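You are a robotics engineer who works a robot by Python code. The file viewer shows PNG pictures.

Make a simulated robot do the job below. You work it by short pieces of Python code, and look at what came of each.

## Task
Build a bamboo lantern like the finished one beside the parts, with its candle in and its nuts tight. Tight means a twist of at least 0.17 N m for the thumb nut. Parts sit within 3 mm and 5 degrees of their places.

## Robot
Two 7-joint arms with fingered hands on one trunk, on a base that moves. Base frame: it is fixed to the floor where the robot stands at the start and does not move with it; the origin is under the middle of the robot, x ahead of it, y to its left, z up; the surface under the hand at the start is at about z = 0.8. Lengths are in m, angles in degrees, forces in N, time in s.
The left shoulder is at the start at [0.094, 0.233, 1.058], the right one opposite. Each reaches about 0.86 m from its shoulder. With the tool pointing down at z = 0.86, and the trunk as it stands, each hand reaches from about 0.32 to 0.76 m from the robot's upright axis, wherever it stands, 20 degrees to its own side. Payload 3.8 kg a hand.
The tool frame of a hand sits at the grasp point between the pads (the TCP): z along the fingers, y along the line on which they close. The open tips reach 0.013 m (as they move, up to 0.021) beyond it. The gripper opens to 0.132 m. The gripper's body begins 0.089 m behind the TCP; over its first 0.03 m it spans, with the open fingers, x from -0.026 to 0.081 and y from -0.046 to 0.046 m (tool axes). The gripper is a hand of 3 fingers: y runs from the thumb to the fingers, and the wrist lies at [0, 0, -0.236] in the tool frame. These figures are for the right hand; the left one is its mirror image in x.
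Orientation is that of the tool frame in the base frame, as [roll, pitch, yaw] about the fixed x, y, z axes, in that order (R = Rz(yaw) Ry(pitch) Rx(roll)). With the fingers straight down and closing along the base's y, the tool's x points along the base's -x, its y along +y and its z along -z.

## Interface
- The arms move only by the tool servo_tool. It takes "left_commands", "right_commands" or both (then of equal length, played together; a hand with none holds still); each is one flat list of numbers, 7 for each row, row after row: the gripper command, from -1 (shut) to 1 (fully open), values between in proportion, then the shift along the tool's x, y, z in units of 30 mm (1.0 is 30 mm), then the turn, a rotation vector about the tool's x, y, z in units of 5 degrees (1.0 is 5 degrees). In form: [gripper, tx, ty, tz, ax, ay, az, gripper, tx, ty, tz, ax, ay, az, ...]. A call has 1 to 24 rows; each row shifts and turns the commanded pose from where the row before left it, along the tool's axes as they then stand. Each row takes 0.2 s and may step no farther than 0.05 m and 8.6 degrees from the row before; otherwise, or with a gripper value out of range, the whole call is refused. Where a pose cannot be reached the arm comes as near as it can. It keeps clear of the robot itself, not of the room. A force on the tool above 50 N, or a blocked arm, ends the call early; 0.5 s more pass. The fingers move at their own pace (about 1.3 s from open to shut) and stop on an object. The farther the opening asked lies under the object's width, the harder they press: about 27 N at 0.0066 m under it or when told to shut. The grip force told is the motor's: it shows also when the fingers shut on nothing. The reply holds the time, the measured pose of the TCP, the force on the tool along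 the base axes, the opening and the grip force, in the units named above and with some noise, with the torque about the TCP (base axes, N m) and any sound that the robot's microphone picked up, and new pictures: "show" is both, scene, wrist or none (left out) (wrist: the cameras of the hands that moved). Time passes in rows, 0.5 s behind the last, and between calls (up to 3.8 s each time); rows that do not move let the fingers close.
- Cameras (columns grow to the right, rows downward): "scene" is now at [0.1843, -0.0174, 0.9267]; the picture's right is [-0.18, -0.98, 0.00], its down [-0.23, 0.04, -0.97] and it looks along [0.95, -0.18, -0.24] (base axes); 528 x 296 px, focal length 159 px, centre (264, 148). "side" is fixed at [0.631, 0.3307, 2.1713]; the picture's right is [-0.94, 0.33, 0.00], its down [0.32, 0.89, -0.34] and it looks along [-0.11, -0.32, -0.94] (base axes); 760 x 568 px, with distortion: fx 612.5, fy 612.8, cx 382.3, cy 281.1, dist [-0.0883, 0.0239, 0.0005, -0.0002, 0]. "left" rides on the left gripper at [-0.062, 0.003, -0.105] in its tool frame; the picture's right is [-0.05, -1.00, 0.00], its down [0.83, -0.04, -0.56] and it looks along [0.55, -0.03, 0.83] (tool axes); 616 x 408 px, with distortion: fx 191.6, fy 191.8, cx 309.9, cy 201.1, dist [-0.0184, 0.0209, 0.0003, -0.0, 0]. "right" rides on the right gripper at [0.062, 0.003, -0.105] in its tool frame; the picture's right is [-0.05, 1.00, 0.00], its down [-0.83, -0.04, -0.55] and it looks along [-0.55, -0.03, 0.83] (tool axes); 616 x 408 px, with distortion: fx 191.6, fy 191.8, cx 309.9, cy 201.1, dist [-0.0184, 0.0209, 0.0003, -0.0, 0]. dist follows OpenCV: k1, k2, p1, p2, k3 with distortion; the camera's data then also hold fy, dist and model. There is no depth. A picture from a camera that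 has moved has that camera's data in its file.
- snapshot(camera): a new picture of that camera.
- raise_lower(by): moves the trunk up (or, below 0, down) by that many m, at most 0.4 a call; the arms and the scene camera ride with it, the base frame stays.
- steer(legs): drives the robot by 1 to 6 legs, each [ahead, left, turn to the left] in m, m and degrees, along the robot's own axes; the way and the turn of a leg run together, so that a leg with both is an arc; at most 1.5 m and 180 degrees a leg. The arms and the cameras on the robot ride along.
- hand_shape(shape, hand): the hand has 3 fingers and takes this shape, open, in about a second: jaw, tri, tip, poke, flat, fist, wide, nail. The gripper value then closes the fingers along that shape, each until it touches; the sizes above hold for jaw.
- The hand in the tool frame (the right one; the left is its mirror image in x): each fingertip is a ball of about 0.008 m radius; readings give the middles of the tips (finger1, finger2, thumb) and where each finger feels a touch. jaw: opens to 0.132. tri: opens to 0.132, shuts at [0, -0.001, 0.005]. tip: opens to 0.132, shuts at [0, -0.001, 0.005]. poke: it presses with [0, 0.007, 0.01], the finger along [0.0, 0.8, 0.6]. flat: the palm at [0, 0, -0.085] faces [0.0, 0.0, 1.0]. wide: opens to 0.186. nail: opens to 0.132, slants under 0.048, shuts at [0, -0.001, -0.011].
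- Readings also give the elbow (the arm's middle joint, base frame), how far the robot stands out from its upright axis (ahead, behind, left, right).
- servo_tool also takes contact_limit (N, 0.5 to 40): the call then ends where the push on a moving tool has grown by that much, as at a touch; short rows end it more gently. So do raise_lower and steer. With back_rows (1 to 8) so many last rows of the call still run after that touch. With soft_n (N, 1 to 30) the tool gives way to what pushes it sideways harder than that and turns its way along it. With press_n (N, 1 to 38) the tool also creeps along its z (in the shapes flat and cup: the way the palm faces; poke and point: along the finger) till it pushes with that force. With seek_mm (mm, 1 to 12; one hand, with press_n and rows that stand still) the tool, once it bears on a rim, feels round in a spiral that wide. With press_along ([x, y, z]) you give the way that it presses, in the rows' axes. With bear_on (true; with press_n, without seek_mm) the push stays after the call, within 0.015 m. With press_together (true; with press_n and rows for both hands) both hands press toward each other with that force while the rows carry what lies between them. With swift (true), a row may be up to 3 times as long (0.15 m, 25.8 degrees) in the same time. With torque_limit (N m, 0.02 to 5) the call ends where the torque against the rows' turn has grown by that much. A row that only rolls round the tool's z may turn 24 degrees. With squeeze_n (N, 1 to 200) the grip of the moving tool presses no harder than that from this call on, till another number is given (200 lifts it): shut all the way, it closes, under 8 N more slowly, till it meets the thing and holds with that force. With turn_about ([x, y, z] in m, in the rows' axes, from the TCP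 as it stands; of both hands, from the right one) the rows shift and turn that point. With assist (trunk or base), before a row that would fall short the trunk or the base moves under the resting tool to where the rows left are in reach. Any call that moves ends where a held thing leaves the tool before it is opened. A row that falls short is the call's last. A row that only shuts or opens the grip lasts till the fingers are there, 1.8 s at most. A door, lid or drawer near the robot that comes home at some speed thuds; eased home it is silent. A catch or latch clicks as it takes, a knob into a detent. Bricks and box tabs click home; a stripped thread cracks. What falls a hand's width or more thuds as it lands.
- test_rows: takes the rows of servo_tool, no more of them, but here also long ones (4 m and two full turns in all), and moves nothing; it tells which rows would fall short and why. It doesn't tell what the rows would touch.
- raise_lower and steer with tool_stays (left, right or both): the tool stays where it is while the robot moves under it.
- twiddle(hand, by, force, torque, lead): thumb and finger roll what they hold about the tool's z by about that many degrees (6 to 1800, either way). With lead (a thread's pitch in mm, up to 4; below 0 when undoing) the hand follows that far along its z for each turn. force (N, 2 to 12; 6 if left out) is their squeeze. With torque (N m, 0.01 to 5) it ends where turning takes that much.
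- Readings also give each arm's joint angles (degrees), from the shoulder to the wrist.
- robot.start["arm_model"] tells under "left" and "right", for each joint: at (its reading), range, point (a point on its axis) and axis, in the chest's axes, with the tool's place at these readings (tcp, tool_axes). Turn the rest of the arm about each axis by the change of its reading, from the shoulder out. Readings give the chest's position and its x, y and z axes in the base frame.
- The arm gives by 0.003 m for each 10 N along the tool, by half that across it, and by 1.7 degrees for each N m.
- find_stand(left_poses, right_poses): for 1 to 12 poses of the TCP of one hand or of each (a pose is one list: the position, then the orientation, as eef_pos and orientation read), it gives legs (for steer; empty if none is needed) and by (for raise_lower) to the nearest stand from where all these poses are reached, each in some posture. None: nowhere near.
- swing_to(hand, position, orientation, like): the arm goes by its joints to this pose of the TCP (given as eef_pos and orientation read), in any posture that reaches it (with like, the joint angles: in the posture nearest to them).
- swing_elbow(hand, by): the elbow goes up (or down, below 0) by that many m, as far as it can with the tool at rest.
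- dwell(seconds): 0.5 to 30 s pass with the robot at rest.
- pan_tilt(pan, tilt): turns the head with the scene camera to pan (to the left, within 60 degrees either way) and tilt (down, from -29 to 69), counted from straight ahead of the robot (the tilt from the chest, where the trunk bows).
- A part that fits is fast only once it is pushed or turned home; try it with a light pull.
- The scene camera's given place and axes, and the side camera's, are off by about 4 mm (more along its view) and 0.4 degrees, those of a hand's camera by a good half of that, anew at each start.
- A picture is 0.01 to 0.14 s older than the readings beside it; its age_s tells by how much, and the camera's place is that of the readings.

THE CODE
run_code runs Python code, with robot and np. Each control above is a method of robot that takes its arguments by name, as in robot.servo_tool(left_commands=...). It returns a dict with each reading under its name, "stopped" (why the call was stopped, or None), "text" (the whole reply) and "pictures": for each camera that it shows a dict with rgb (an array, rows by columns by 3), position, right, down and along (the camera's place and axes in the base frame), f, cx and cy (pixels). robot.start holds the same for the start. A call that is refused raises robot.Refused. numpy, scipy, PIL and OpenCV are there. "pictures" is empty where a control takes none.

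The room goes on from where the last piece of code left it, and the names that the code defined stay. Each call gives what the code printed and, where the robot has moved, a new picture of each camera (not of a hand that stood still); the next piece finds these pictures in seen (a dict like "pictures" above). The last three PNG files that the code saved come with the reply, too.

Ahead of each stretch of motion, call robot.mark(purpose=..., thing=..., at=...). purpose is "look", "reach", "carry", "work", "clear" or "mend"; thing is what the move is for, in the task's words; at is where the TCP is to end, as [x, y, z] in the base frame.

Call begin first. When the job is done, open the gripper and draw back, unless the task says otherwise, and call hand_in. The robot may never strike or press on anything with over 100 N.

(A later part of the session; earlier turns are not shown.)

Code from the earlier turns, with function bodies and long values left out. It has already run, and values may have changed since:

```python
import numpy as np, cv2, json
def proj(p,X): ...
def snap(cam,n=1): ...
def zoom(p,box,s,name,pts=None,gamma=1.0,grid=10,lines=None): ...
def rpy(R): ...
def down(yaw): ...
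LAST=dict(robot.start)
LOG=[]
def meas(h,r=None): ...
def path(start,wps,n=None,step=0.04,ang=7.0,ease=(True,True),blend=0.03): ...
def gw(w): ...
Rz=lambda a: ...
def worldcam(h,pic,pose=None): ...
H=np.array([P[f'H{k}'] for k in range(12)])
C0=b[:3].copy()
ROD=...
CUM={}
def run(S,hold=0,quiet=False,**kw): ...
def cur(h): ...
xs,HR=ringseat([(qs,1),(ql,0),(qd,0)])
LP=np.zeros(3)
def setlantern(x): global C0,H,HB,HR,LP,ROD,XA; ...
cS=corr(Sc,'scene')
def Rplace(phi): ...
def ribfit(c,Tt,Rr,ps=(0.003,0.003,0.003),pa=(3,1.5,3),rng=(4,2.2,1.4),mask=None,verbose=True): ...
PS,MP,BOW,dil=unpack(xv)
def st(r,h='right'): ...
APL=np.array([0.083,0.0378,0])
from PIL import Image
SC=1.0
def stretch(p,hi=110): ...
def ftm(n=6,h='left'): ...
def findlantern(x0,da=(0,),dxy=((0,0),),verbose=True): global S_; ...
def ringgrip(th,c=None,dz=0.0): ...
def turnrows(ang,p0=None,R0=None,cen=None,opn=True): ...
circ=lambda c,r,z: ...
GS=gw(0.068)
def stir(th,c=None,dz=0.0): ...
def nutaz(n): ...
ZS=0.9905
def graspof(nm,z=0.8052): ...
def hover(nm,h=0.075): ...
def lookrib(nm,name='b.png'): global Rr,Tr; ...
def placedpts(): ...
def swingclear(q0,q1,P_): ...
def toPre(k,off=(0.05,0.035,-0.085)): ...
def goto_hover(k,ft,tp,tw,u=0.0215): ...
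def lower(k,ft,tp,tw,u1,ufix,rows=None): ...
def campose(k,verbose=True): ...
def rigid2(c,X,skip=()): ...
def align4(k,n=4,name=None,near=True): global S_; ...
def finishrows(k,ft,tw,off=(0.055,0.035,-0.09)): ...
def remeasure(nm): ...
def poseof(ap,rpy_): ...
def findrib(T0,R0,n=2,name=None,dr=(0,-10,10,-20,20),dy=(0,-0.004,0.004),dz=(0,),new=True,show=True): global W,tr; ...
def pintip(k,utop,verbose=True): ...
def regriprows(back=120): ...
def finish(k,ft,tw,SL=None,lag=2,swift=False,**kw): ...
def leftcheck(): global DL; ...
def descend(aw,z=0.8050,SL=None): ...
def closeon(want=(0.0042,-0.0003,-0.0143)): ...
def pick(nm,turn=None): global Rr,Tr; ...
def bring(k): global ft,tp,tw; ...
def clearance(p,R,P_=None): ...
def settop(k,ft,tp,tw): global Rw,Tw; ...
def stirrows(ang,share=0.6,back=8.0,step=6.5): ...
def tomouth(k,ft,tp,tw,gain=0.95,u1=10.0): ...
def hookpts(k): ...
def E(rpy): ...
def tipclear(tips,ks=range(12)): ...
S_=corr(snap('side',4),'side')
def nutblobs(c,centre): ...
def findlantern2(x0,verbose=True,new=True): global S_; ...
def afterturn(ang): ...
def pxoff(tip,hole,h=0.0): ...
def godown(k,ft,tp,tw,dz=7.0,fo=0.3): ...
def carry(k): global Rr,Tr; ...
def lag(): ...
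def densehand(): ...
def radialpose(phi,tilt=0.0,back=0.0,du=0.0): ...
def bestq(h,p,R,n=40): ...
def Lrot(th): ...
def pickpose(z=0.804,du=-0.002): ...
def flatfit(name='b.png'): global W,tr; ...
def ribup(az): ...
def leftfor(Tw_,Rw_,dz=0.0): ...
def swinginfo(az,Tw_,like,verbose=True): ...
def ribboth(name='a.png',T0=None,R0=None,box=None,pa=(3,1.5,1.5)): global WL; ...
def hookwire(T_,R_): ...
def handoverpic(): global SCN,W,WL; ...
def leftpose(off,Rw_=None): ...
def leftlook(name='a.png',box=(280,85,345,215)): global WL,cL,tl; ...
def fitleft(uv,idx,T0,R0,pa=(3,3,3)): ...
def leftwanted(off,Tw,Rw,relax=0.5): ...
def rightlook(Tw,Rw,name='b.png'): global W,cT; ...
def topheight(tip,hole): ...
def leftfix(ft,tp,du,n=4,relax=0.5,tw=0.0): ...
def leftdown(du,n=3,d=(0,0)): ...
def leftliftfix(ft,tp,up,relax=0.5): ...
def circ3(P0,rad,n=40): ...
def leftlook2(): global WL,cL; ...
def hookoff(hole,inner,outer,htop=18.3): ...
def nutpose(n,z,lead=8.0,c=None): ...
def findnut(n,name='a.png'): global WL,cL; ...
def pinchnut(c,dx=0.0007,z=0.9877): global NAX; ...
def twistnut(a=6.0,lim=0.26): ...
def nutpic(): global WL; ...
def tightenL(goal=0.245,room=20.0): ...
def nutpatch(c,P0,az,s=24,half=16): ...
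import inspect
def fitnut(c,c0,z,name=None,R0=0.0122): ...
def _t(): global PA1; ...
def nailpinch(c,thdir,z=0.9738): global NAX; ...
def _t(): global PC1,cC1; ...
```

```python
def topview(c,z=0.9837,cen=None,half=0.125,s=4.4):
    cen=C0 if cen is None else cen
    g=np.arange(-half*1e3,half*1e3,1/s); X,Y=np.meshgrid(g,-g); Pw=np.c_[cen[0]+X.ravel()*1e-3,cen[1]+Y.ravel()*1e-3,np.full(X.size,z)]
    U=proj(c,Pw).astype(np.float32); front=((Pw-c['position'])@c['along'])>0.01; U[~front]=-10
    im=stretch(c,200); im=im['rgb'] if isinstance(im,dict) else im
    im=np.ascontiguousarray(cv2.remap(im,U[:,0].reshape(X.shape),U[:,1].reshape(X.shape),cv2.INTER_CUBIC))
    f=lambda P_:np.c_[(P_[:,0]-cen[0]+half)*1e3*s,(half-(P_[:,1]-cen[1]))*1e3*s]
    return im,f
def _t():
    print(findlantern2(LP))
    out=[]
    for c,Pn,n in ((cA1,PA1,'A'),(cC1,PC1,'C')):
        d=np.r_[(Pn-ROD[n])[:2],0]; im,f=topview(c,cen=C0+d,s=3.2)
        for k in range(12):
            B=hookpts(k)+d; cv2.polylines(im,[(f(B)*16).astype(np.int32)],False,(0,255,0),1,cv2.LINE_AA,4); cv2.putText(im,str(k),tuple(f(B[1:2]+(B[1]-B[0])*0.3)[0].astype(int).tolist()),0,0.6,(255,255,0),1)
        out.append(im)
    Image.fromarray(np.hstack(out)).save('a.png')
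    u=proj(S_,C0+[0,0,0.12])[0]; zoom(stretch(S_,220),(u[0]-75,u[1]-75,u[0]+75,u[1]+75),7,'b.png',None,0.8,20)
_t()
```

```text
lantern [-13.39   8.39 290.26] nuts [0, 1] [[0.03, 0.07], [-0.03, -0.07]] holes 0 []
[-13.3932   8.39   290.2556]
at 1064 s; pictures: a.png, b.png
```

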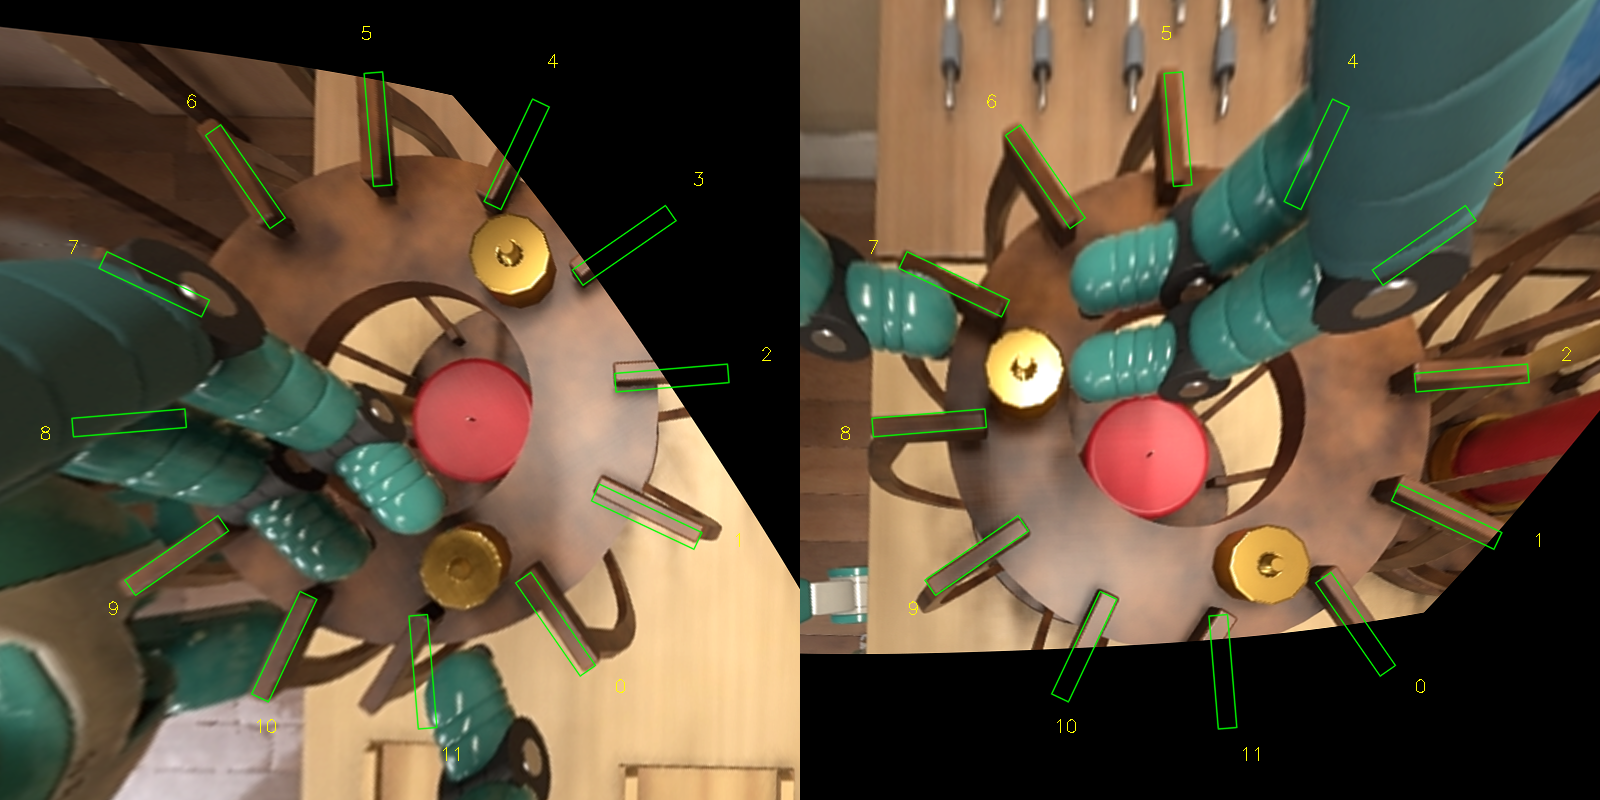

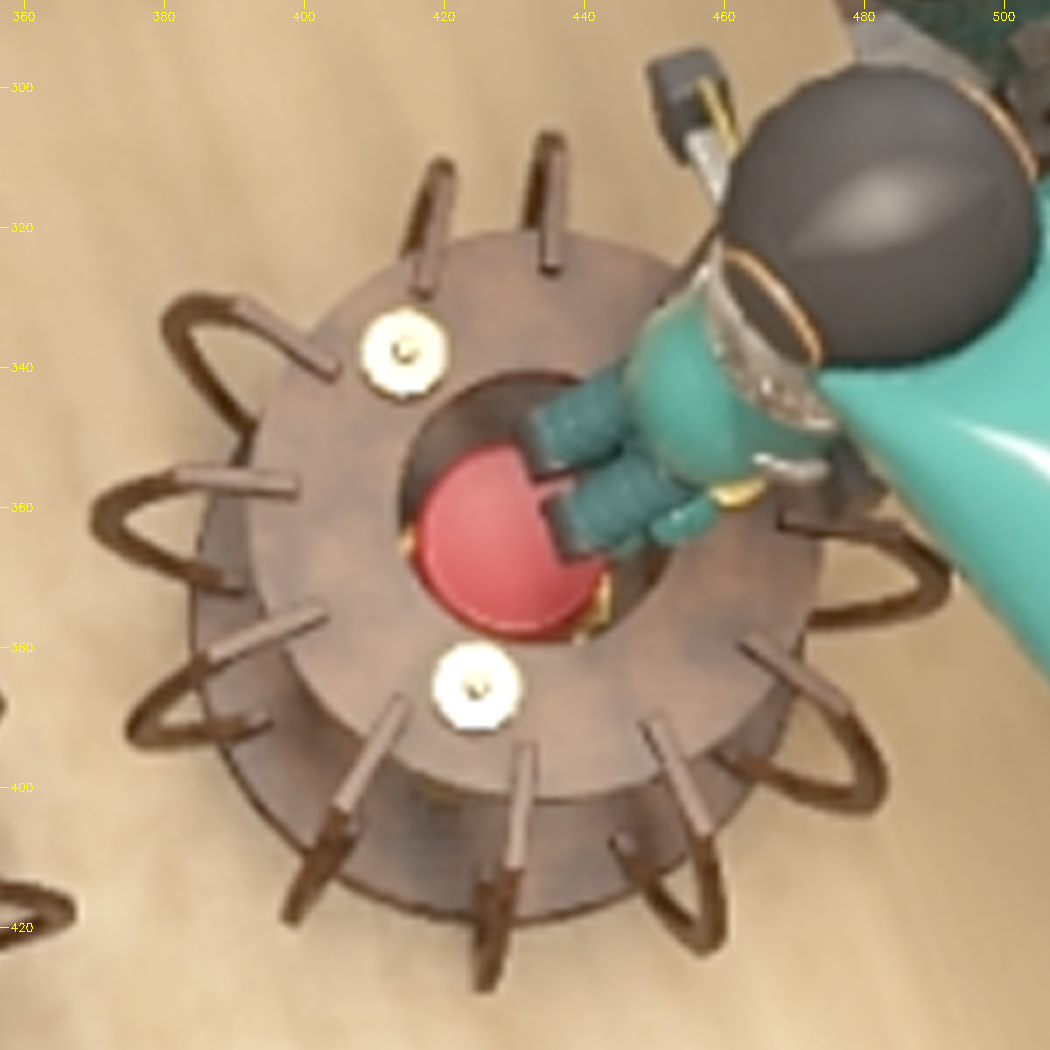

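```python
def _t():
    setlantern(np.array([-13.39,8.39,290.26]))
    pl,Rl=meas('left'); c=pl+Rl[:,0]*-0.0003+Rl[:,1]*0.0021
    if nailpinch(c,180.0,0.9735):
        Image.fromarray(nutpic()).save('a.png')
_t()
```

```text
1065.1 [0.396, 0.1326, 0.9735] w 0.0289 g 0.0 F [0.6, -0.1, -0.9] [[-12.1, 22.4, -10.4], [11.8, 22.2, -10.8], [0.3, -22.5, -12.4]] touch None
  off [0.4 1.4 0. ]
1066.7 [0.3961, 0.1325, 0.9733] w 0.0167 g 19.7 F [-2.3, -1.1, 1.9] [[-12.0, 15.6, -11.3], [11.5, 13.7, -11.3], [0.3, -18.0, -12.7]] touch [[-6.6, 10.8, -6.3], [6.5, 7.8, -5.9], [-3.1, -12.5, -7.3]]
  T [-0.01, -0.01, -0.03] [179.8, 0.1, 90.0]
at 1067 s; pictures: scene, left, side, a.png
```

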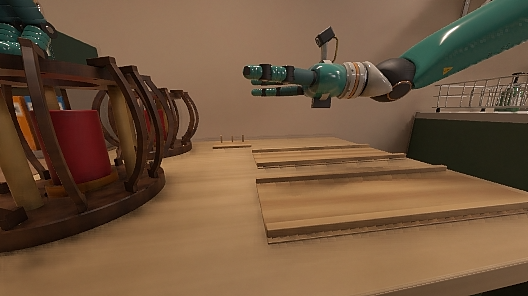

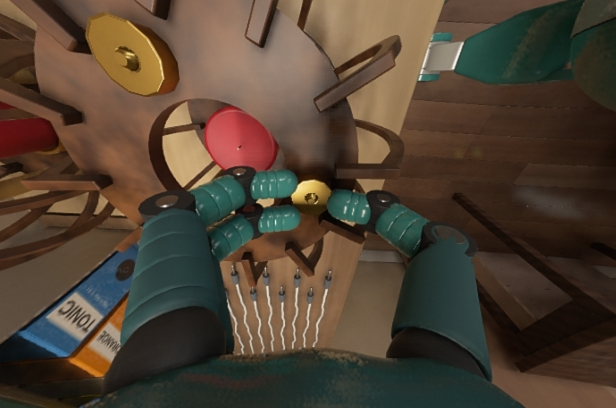

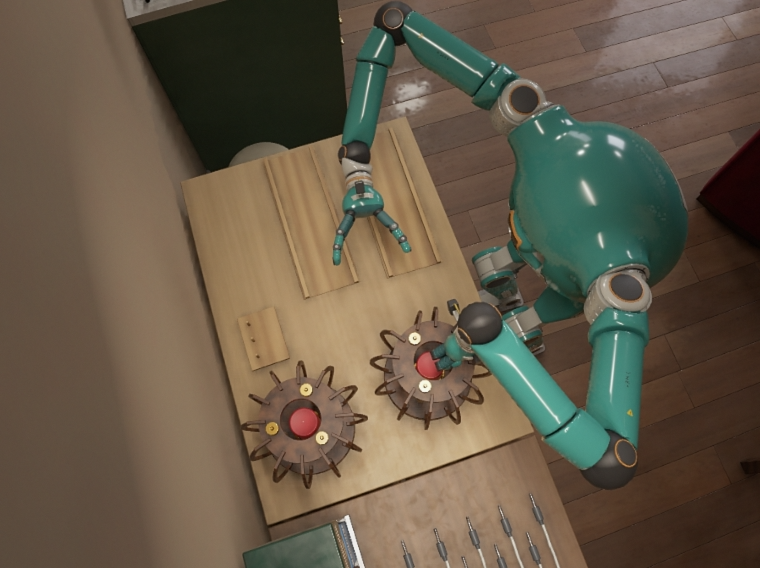

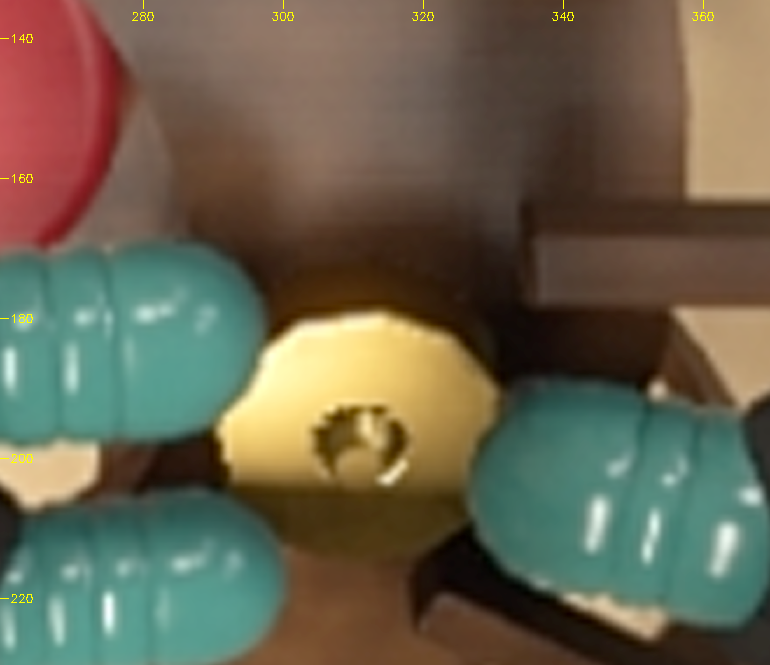

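```python
def twistnut(a=6.0,lim=0.26,dz=0.0):
    pc,Rcm,g=cur('left'); n=int(np.ceil(a/1.5)); S=[(NAX*[1,1,0]+[0,0,pc[2]+dz*min(1,(i+1)/2)]+Rz(-a*(i+1)/n)@((pc-NAX)*[1,1,0]),Rz(-a*(i+1)/n)@Rcm,g) for i in range(n)]; y0=rpy(meas('left')[1])[2]
    r=run({'left':S},quiet=True,torque_limit=lim)
    if r['stopped']: CUM.pop('left',None)
    st(r,'left'); print('  turned %.1f'%(y0-rpy(meas('left')[1])[2]),'T',r['left_torque'],r['stopped'],[l for l in r['text'].split('\n') if 'sound' in l or 'heard' in l]); return r
def _t():
    robot.mark(purpose='work',thing='thumb nut',at=[float(x) for x in cur('left')[0]])
    a=nutpic(); r=twistnut(10.5,0.33,0.0007)
    if r['left_torque'][2]<0.235 and not r['stopped']: tightenL(0.235,8.0)
    b=nutpic(); Image.fromarray(np.hstack([a,b])).save('b.png')
_t()
```

```text
1068.5 [0.3982, 0.1348, 0.975] w 0.0149 g 20.1 F [-1.4, 3.8, 0.8] [[-11.7, 16.9, -10.7], [11.0, 13.9, -11.8], [-0.3, -16.8, -12.2]] touch [[-7.3, 12.5, -5.8], [7.5, 7.4, -5.4], [-2.5, -10.7, -7.8]]
  turned 9.9 T [-0.03, -0.02, 0.18] None []
1070.1 [0.3981, 0.1352, 0.9751] w 0.015 g 20.0 F [3.2, 5.0, 0.4] [[-11.6, 17.8, -10.2], [11.0, 13.9, -11.8], [-0.2, -17.7, -13.6]] touch [[-7.4, 13.3, -4.8], [7.2, 6.9, -5.2], [1.1, -10.2, -6.9]]
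  turned 7.9 T [-0.07, 0.02, 0.31] None []
used 8.0
at 1070 s; pictures: scene, right, left, side, a.png, b.png
```

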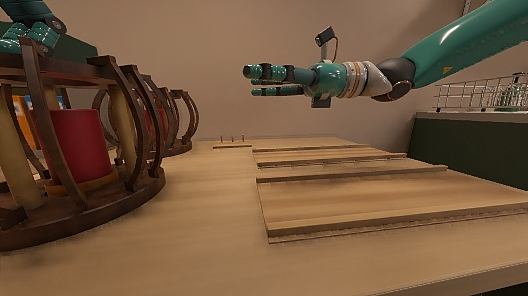

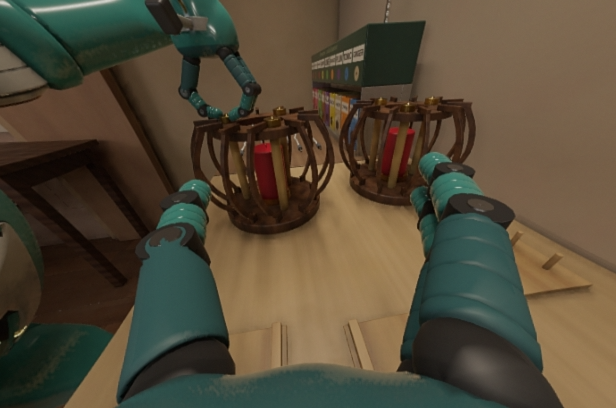

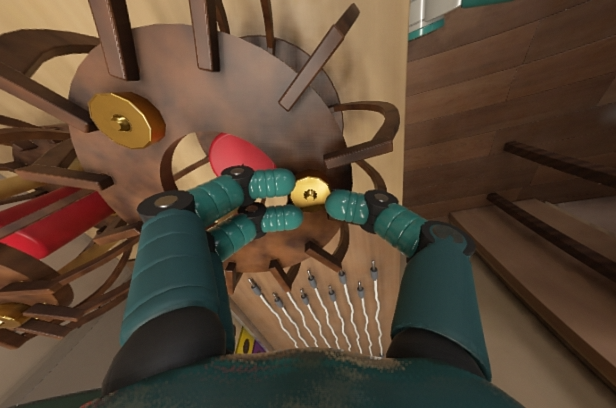

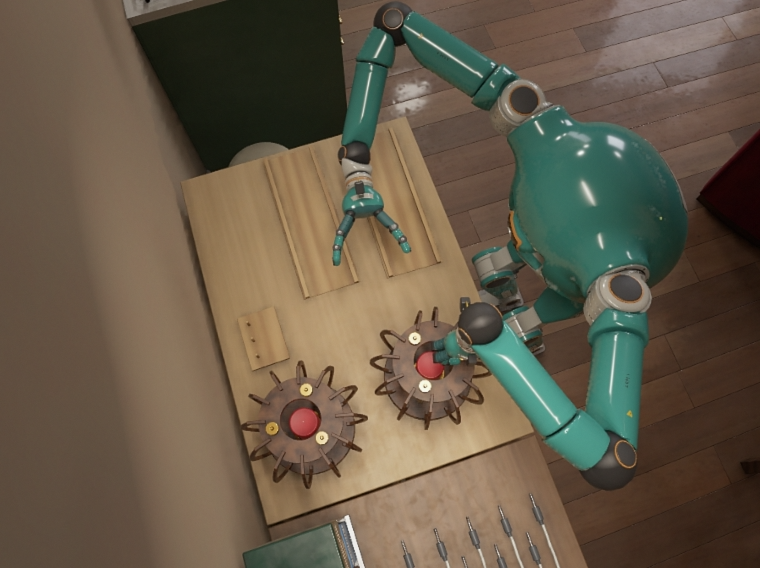

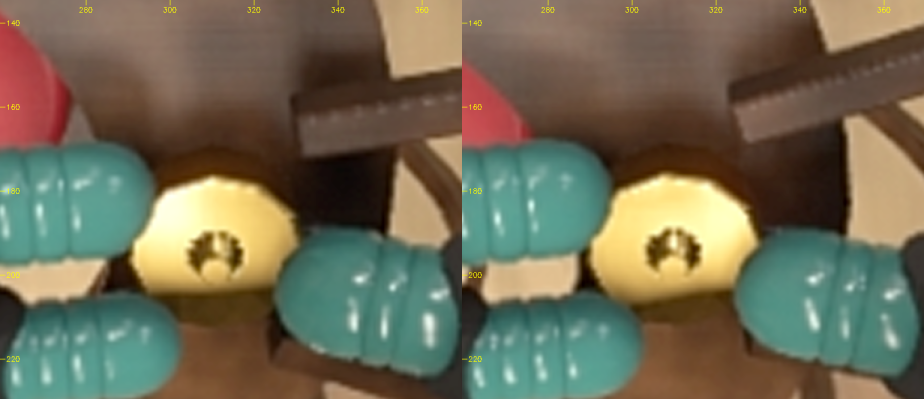

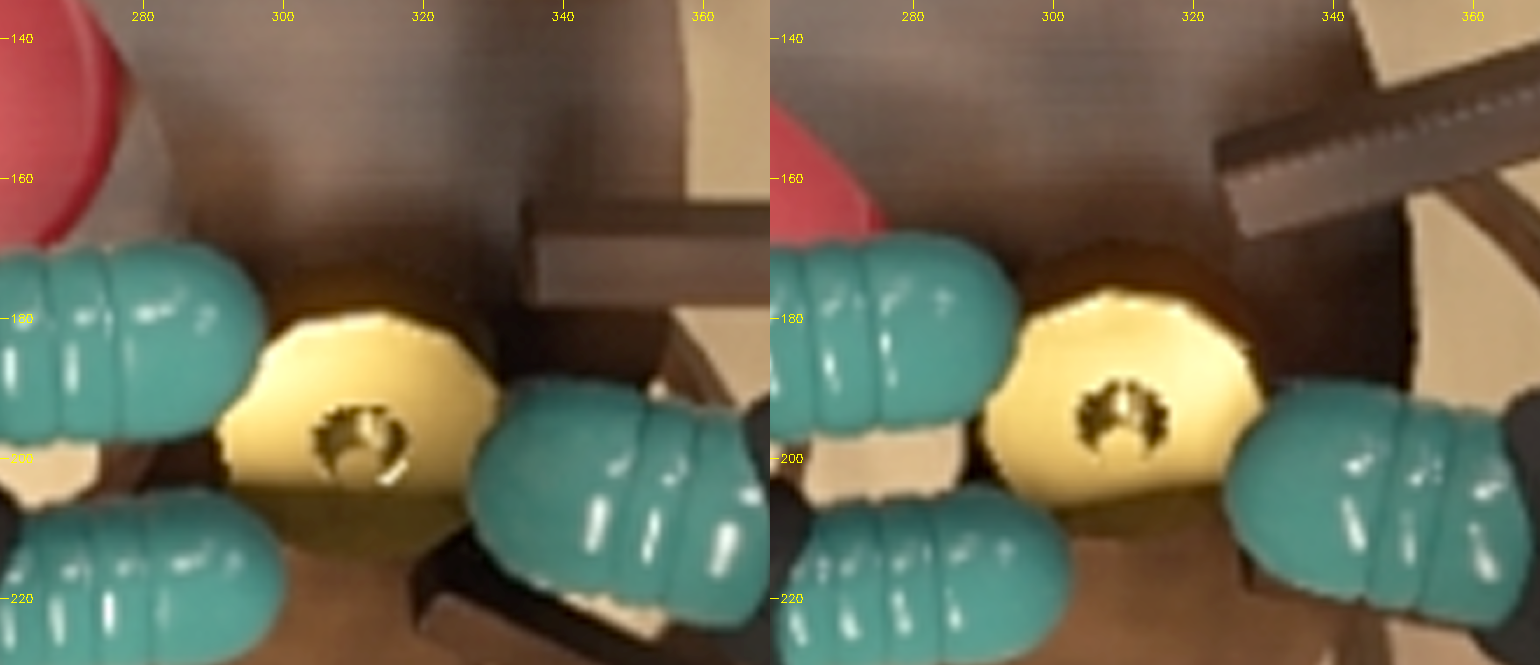

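```python
def _t():
    pc,Rcm,g=cur('left'); th=nutaz('C')-4.5; p,R=stir(th,dz=0.022)
    robot.mark(purpose='clear',thing='thumb nut',at=[float(pc[0]),float(pc[1]),1.003])
    S=[(pc+[0,0,0.0005],Rcm,gw(0.019)),(pc+[0,0,0.0015],Rz(1.5)@Rcm,gw(0.022)),(pc+[0,0,0.004],Rz(4.5)@Rcm,gw(0.025)),(pc+[0,0,0.012],Rz(5)@Rcm,gw(0.026)),(pc+[0,0,0.024],Rz(5)@Rcm,gw(0.028))]
    S2=path(S[-1],[(np.r_[pc[:2]+0.15*(p-pc)[:2],1.010],R,gw(0.034)),(p,R,GS)],step=0.02,blend=0.008,ease=(False,True))
    robot.mark(purpose='reach',thing='lantern',at=[float(x) for x in stir(th)[0]])
    r=run({'left':S+S2},quiet=True); st(r,'left'); print(r['left_orientation'],r['stopped'],[l for l in r['text'].split('\n') if 'sound' in l.lower() or 'heard' in l])
    print(findlantern2(LP))
    for i in (340,384,414): st(LOG[i],'left')
_t()
```

```text
1073.7 [0.4481, 0.1474, 1.0129] w 0.065 g 0.0 F [0.5, 0.3, -0.8] [[-12.4, 42.1, 1.4], [12.5, 43.7, 2.3], [0.1, -41.9, 1.9]] touch None
[180.0, -0.1, 75.8] None []
lantern [-13.38   8.23 290.26] nuts [0] [[0.0, 0.0]] holes 0 []
[-13.3795   8.234  290.2567]
791.5 [0.4385, 0.1511, 0.9928] w 0.0681 g 0.0 F [0.2, -0.2, 0.5] [[-11.2, 42.0, 4.3], [12.0, 42.1, 4.7], [-0.2, -43.5, 4.0]] touch None
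895.1 [0.4487, 0.1446, 0.9924] w 0.0673 g 0.1 F [-0.1, -0.2, -1.1] [[-11.2, 42.0, 4.3], [11.9, 42.0, 4.6], [-0.2, -42.3, 4.3]] touch None
965.0 [0.4349, 0.1117, 0.9995] w 0.0676 g 0.1 F [0.2, 0.1, -0.2] [[-11.2, 42.0, 4.3], [12.2, 41.6, 6.3], [0.9, -44.0, 3.9]] touch None
at 1074 s; pictures: scene, right, left, side
```

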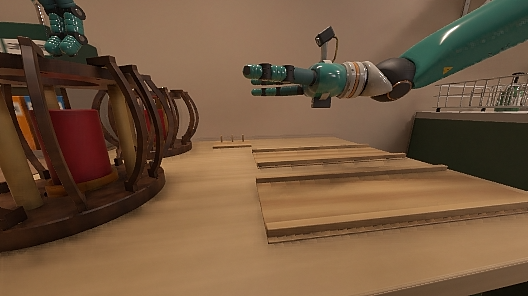

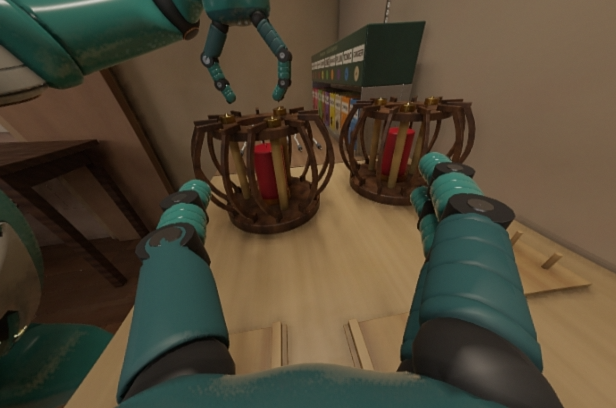

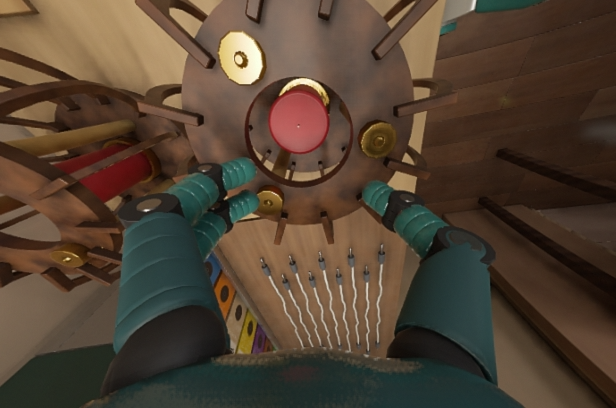

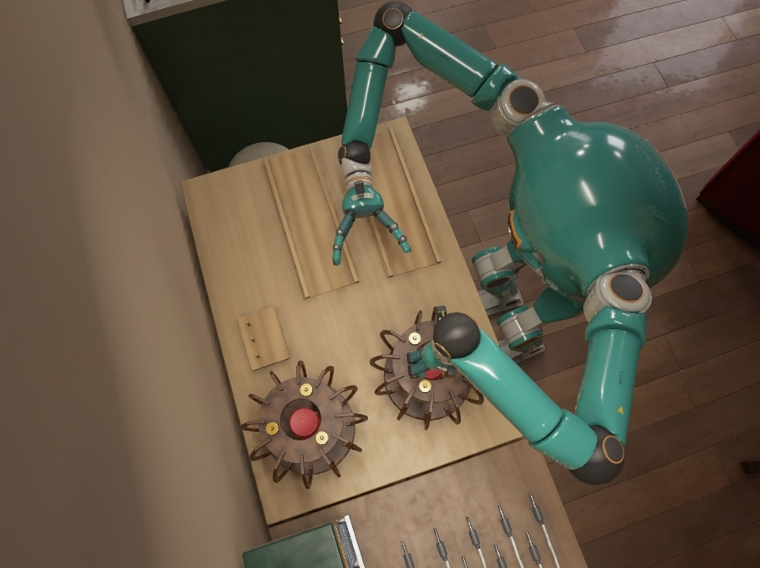

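```python
def _t():
    global cS
    pl,Rl=meas('left'); cS=worldcam('left',snap('left',6),(pl,Rl))
    N={}
    for n in 'AC':
        p,R_=fitnut(cS,ROD[n]+[0.002,0.001,0],0.9838); p,R_=fitnut(cS,p,0.9838); N[n]=p; print(n,p,R_,'minus model',((p-ROD[n])*1e3).round(1))
    d=np.r_[np.mean([(N[n]-ROD[n])[:2] for n in N],0),0]; print('d',d)
    im,f=topview(cS,cen=C0+d,s=4.0)
    for k in range(12):
        B=hookpts(k)+d; cv2.polylines(im,[(f(B)*16).astype(np.int32)],False,(0,255,0),1,cv2.LINE_AA,4); cv2.putText(im,str(k),tuple(f(B[1:2]+(B[1]-B[0])*0.3)[0].astype(int).tolist()),0,0.6,(255,255,0),1)
    tips=pl+np.array(LAST['left_fingertips'])@Rl.T
    for t in tips: cv2.polylines(im,[(f(circ3(t,0.008))*16).astype(np.int32)],True,(255,0,255),1,cv2.LINE_AA,4)
    for n in 'ABC': cv2.polylines(im,[(f(circ3(ROD[n]+d,0.012))*16).astype(np.int32)],True,(0,255,255),1,cv2.LINE_AA,4)
    Image.fromarray(im).save('a.png')
    tt=tips-d; tt[:,2]=0.9865; print(tipclear(tt)); print(cur('left')[0],pl)
_t()
```

```text
A [0.474  0.0732 0.9838] 0.01188204291133916 minus model [ 1.8  2.9 -5.5]
C [0.3968 0.1351 0.9838] 0.012163341464099801 minus model [ 0.5  4.4 -5.5]
d [0.0012 0.0037 0.    ]
[(26.8, 2, 'r33.0', 'nut25.1'), (13.5, 3, 'r46.6', 'nut2.1'), (7.7, 7, 'r55.3', 'nut5.8')]
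[0.4483 0.1438 1.0126] [0.4481 0.1474 1.0129]
at 1074 s; pictures: a.png
```

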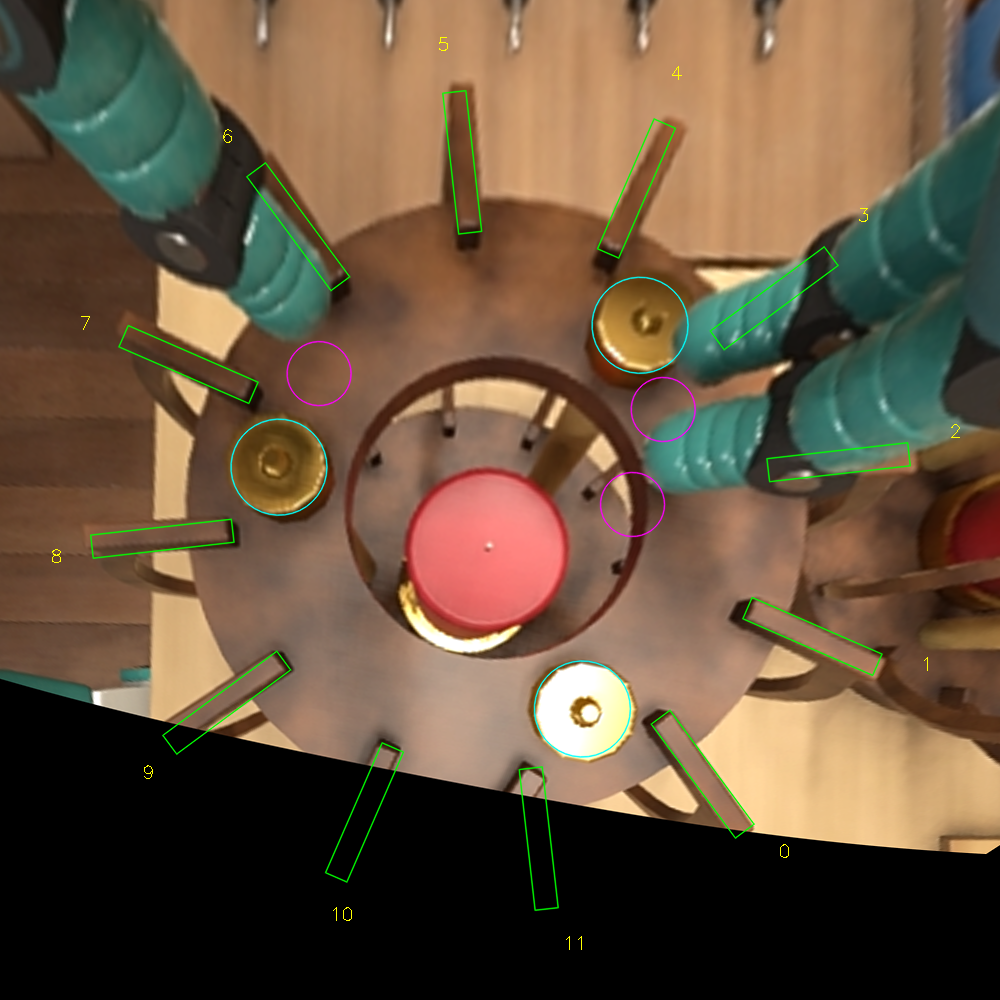

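```python
def _t():
    global ZS
    ZS=0.9882
    pc,Rcm,g=cur('left'); th=rpy(Rcm)[2]+90.7; p,R=stir(th)
    S=[(pc+(p-pc)*f,R,GS) for f in (0.2,0.5,0.8,1.0)]
    r=run({'left':S},quiet=True,contact_limit=3); st(r,'left')
    if r['stopped'] or r.get('left_touch') is not None: print(r['stopped']); return
    S=stirrows(352.0,share=0.6,back=0,step=4.5); print(len(S))
    robot.mark(purpose='work',thing='lantern',at=[float(x) for x in S[-1][0]])
    r=run({'left':S},quiet=True); st(r,'left'); print(r['left_orientation'],r['left_torque'],r['stopped'],[l for l in r['text'].split('\n') if 'sound' in l.lower() or 'heard' in l])
    print(findlantern2(np.r_[LP[:2],351]))
_t()
```

```text
1075.1 [0.4473, 0.1439, 0.9868] w 0.0674 g 0.0 F [0.2, 0.2, 0.7] [[-12.4, 42.1, 1.4], [12.5, 43.7, 2.3], [-0.6, -42.7, 1.6]] touch None
17
1078.9 [0.4297, 0.1284, 0.9892] w 0.0675 g 0.2 F [0.1, -0.2, 2.1] [[-12.4, 42.1, 1.4], [12.3, 42.7, 3.1], [0.6, -42.3, 0.8]] touch [None, [16.6, 41.3, 5.4], [-7.5, -42.6, 3.4]]
[179.8, 0.1, 145.8] [0.04, 0.03, -0.36] None []
lantern [-15.27  10.78 351.15] nuts [0] [[-0.0, -0.0]] holes 0 []
[-15.2671  10.7787 351.1471]
at 1079 s; pictures: scene, left, side
```

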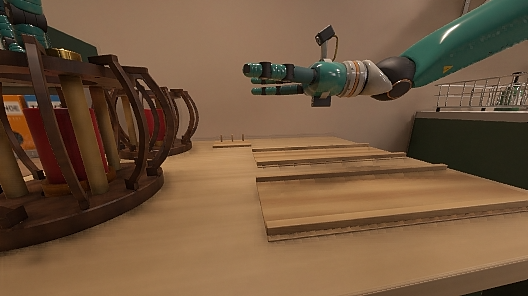

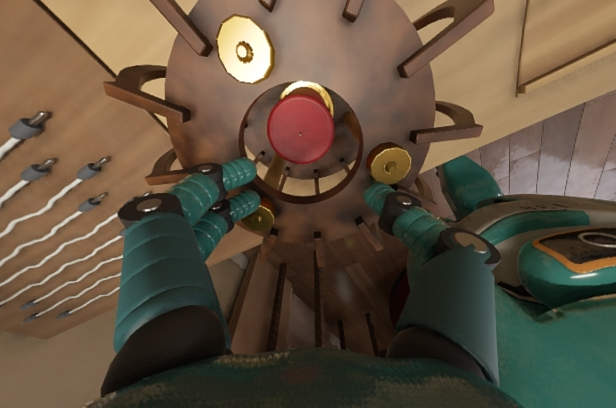

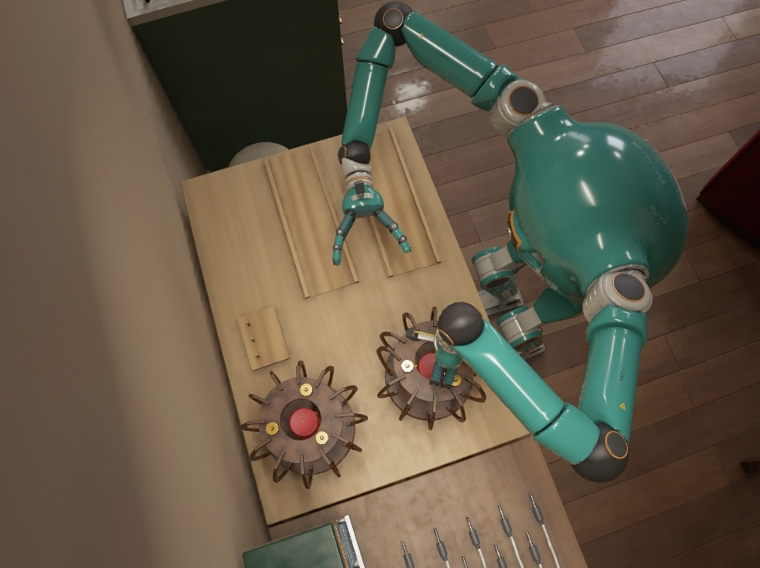

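```python
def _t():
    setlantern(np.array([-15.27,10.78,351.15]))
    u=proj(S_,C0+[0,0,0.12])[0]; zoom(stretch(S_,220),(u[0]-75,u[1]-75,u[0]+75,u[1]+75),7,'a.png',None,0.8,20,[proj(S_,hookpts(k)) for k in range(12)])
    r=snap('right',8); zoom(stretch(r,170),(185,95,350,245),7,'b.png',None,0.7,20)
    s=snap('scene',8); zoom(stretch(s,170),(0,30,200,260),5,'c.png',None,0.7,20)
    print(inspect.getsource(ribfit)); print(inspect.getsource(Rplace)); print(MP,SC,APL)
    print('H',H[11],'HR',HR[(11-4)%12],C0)
_t()
```

```text
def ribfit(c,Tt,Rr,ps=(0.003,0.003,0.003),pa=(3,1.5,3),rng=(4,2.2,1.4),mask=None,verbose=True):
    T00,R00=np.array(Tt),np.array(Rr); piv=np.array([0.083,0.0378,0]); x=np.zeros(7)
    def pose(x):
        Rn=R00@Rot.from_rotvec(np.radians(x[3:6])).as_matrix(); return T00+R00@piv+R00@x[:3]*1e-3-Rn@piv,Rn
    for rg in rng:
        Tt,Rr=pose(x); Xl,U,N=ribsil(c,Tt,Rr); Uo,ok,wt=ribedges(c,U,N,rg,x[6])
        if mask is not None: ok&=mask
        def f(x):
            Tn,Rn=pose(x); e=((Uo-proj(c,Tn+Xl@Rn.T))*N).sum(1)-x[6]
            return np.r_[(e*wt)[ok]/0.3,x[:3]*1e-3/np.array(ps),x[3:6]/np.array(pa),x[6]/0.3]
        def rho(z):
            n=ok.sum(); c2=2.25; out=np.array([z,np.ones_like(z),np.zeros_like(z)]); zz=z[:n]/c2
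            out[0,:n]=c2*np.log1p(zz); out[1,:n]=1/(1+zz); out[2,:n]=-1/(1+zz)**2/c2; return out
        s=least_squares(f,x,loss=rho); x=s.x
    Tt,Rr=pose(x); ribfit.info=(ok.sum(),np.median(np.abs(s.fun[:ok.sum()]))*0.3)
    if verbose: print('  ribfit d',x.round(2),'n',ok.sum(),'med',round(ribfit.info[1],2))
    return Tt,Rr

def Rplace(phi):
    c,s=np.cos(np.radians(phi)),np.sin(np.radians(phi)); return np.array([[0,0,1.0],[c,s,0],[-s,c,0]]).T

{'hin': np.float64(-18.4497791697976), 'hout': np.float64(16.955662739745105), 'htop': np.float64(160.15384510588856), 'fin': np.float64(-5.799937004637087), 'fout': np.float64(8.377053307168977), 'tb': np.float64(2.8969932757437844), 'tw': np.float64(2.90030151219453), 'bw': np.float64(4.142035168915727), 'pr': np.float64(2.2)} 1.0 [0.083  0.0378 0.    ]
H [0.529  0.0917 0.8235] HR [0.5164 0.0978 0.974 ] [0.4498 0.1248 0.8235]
at 1079 s; pictures: a.png, b.png, c.png
```

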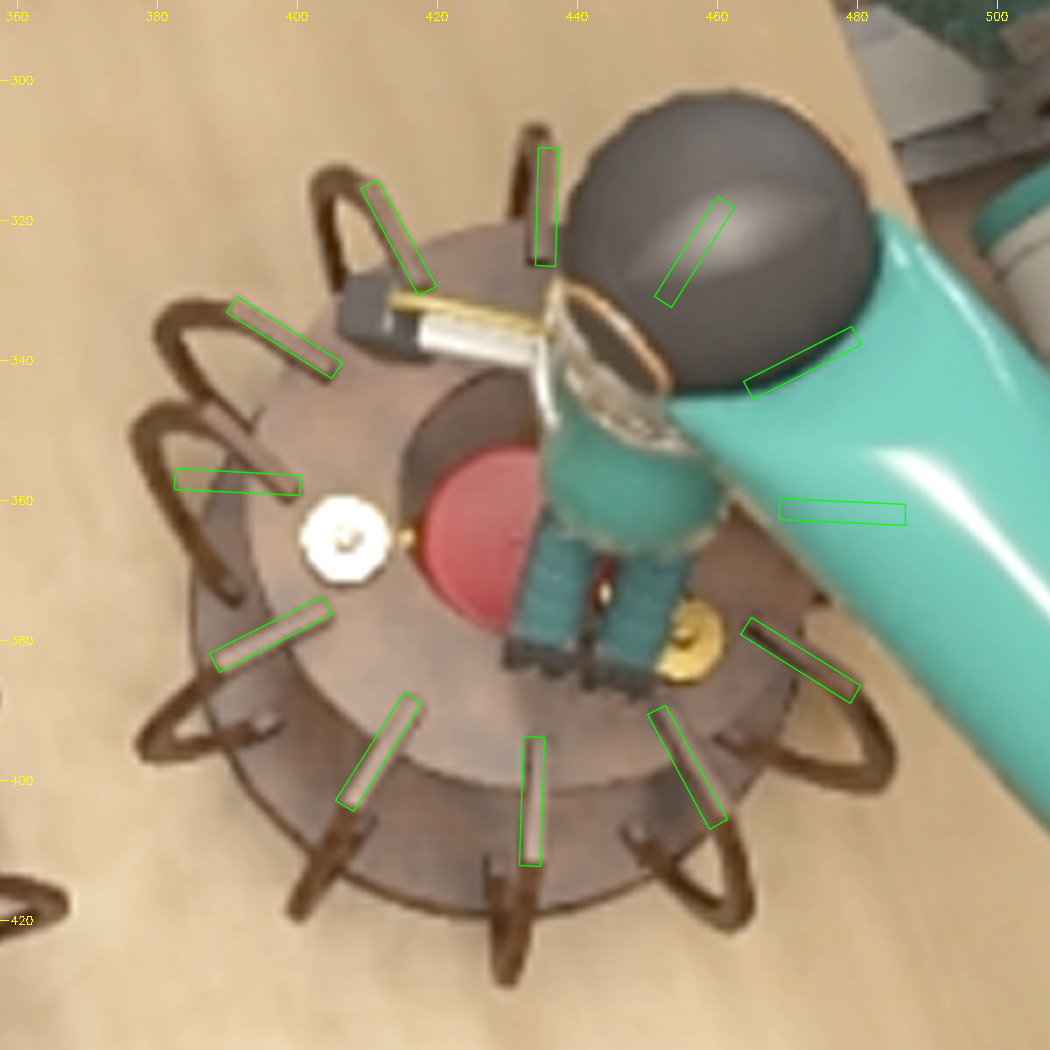

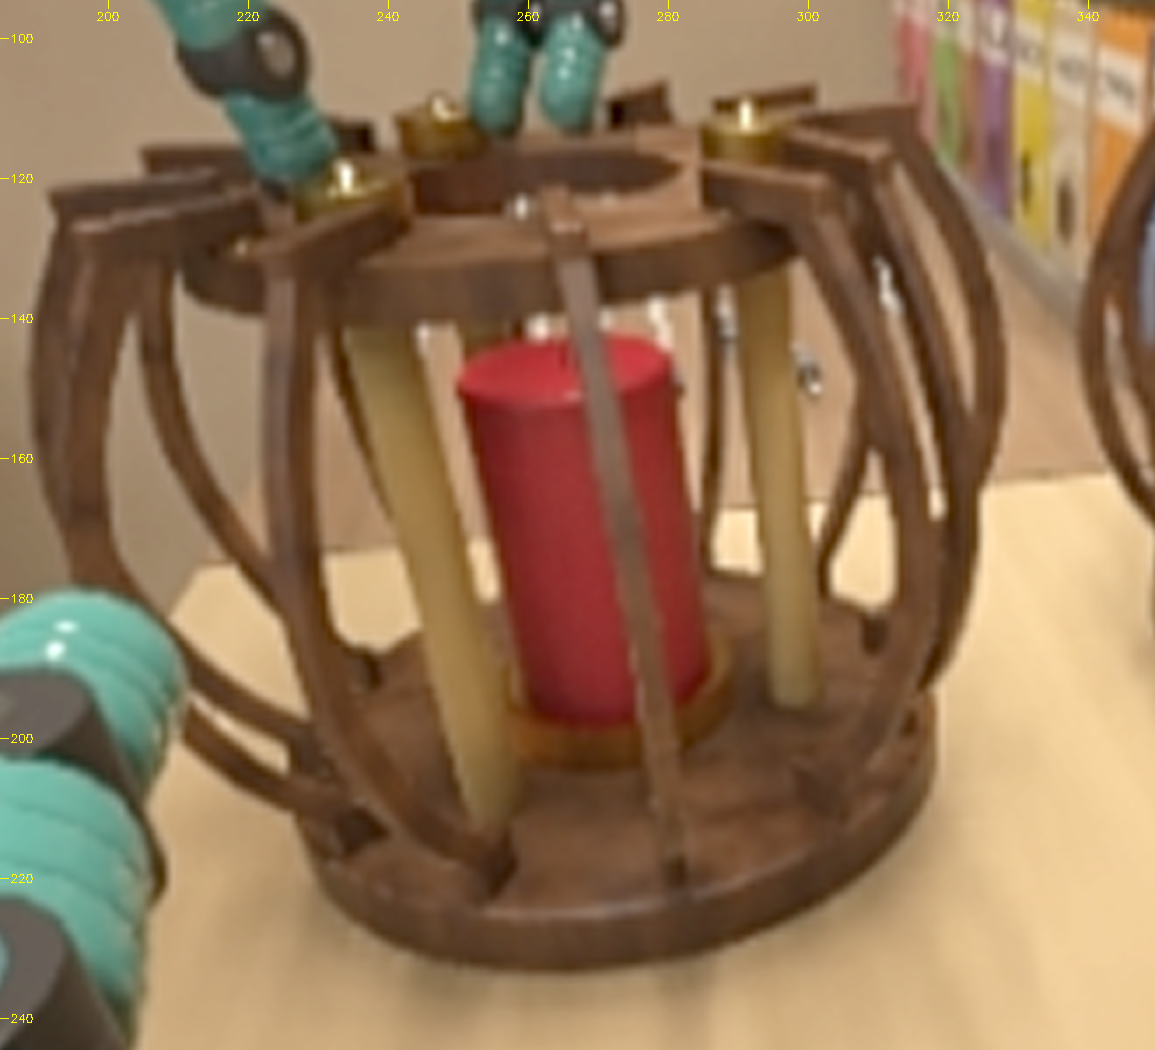

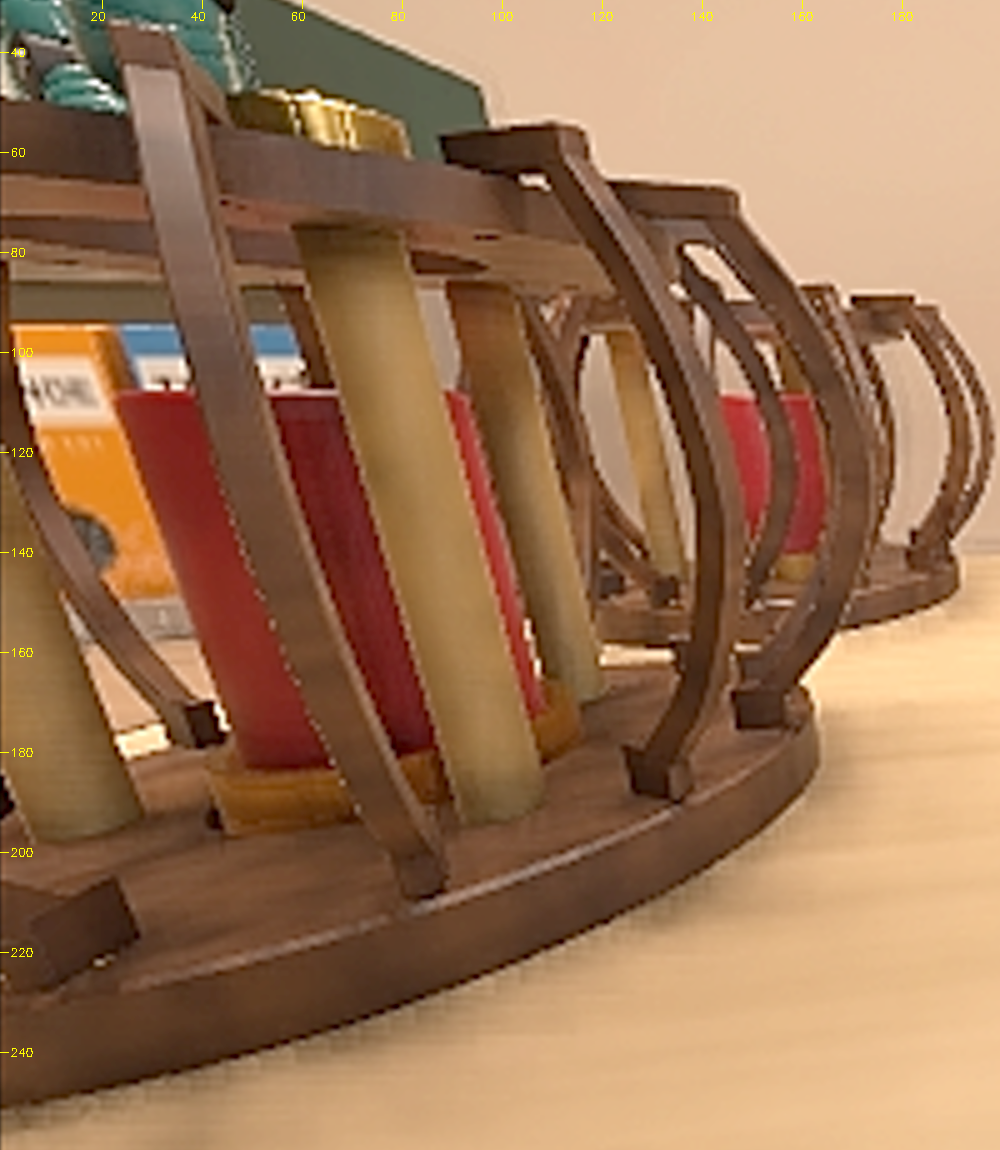

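```python
def uvec(a): return np.array([np.cos(np.radians(a)),np.sin(np.radians(a)),0.0])
def _t():
    pc,Rcm,g=cur('left'); th2=rpy(Rcm)[2]+90.7; e=pc-stir(th2)[0]
    Pv=HR[(11-4)%12]+[0.0015,0.003,0]; ball=Pv+0.025*uvec(296)-0.015*uvec(26); R=down(243-90); g2=gw(0.085)
    p=np.r_[(ball+R[:,1]*0.0515)[:2],1.008]
    S=[(stir(th2-2.5,dz=0.001)[0]+e,stir(th2-2.5)[1],GS),(stir(th2-4.5,dz=0.006)[0]+e,stir(th2-4.5)[1],GS),(stir(th2-4.5,dz=0.016)[0]+e,stir(th2-4.5)[1],GS)]
    a=S[-1][0]; S2=path(S[-1],[(np.r_[(a+0.12*(p-a))[:2],1.014],S[-1][1],GS),(np.r_[p[:2],1.013],R,g2),(p,R,g2)],step=0.03,blend=0.01,ease=(False,True))
    print(p,len(S2),[round(float(s[0][2]),3) for s in S2])
    robot.mark(purpose='mend',thing='rib',at=[float(x) for x in p])
    r=run({'left':S+S2},quiet=True); st(r,'left'); print(r['left_orientation'],r['stopped'])
    x=findlantern2(LP); setlantern(x)
    global cS
    pl,Rl=meas('left'); cS=worldcam('left',snap('left',6),(pl,Rl))
    pA,R_=fitnut(cS,ROD['A']+[0.0015,0.003,0],0.9838); pA,R_=fitnut(cS,pA,0.9838); d=np.r_[(pA-ROD['A'])[:2],0]; print('d',d,R_)
    im,f=topview(cS,cen=C0+d,s=4.0)
    for k in range(12):
        B=hookpts(k)+d; cv2.polylines(im,[(f(B)*16).astype(np.int32)],False,(0,255,0),1,cv2.LINE_AA,4); cv2.putText(im,str(k),tuple(f(B[1:2]+(B[1]-B[0])*0.3)[0].astype(int).tolist()),0,0.6,(255,255,0),1)
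    tips=pl+np.array(LAST['left_fingertips'])@Rl.T
    for t in tips: cv2.polylines(im,[(f(circ3(t,0.008))*16).astype(np.int32)],True,(255,0,255),1,cv2.LINE_AA,4)
    Image.fromarray(im).save('a.png'); print(tips)
_t()
```

```text
[0.5387 0.1176 1.008 ] 6 [1.014, 1.014, 1.013, 1.013, 1.012, 1.008]
1081.0 [0.5384, 0.1204, 1.0105] w 0.0835 g 0.0 F [0.3, 0.3, -0.2] [[-11.9, 49.6, 5.1], [11.9, 49.6, 4.3], [-0.2, -51.3, 4.1]] touch None
[-179.7, 0.0, 153.1] None
lantern [-15.27  10.78 351.15] nuts [] None holes 0 []
d [-0.0016  0.0015  0.    ] 0.01187476075948584
[[0.5714 0.1592 1.0051]
 [0.5502 0.17   1.0059]
 [0.5154 0.0745 1.0067]]
at 1081 s; pictures: scene, left, side, a.png
```

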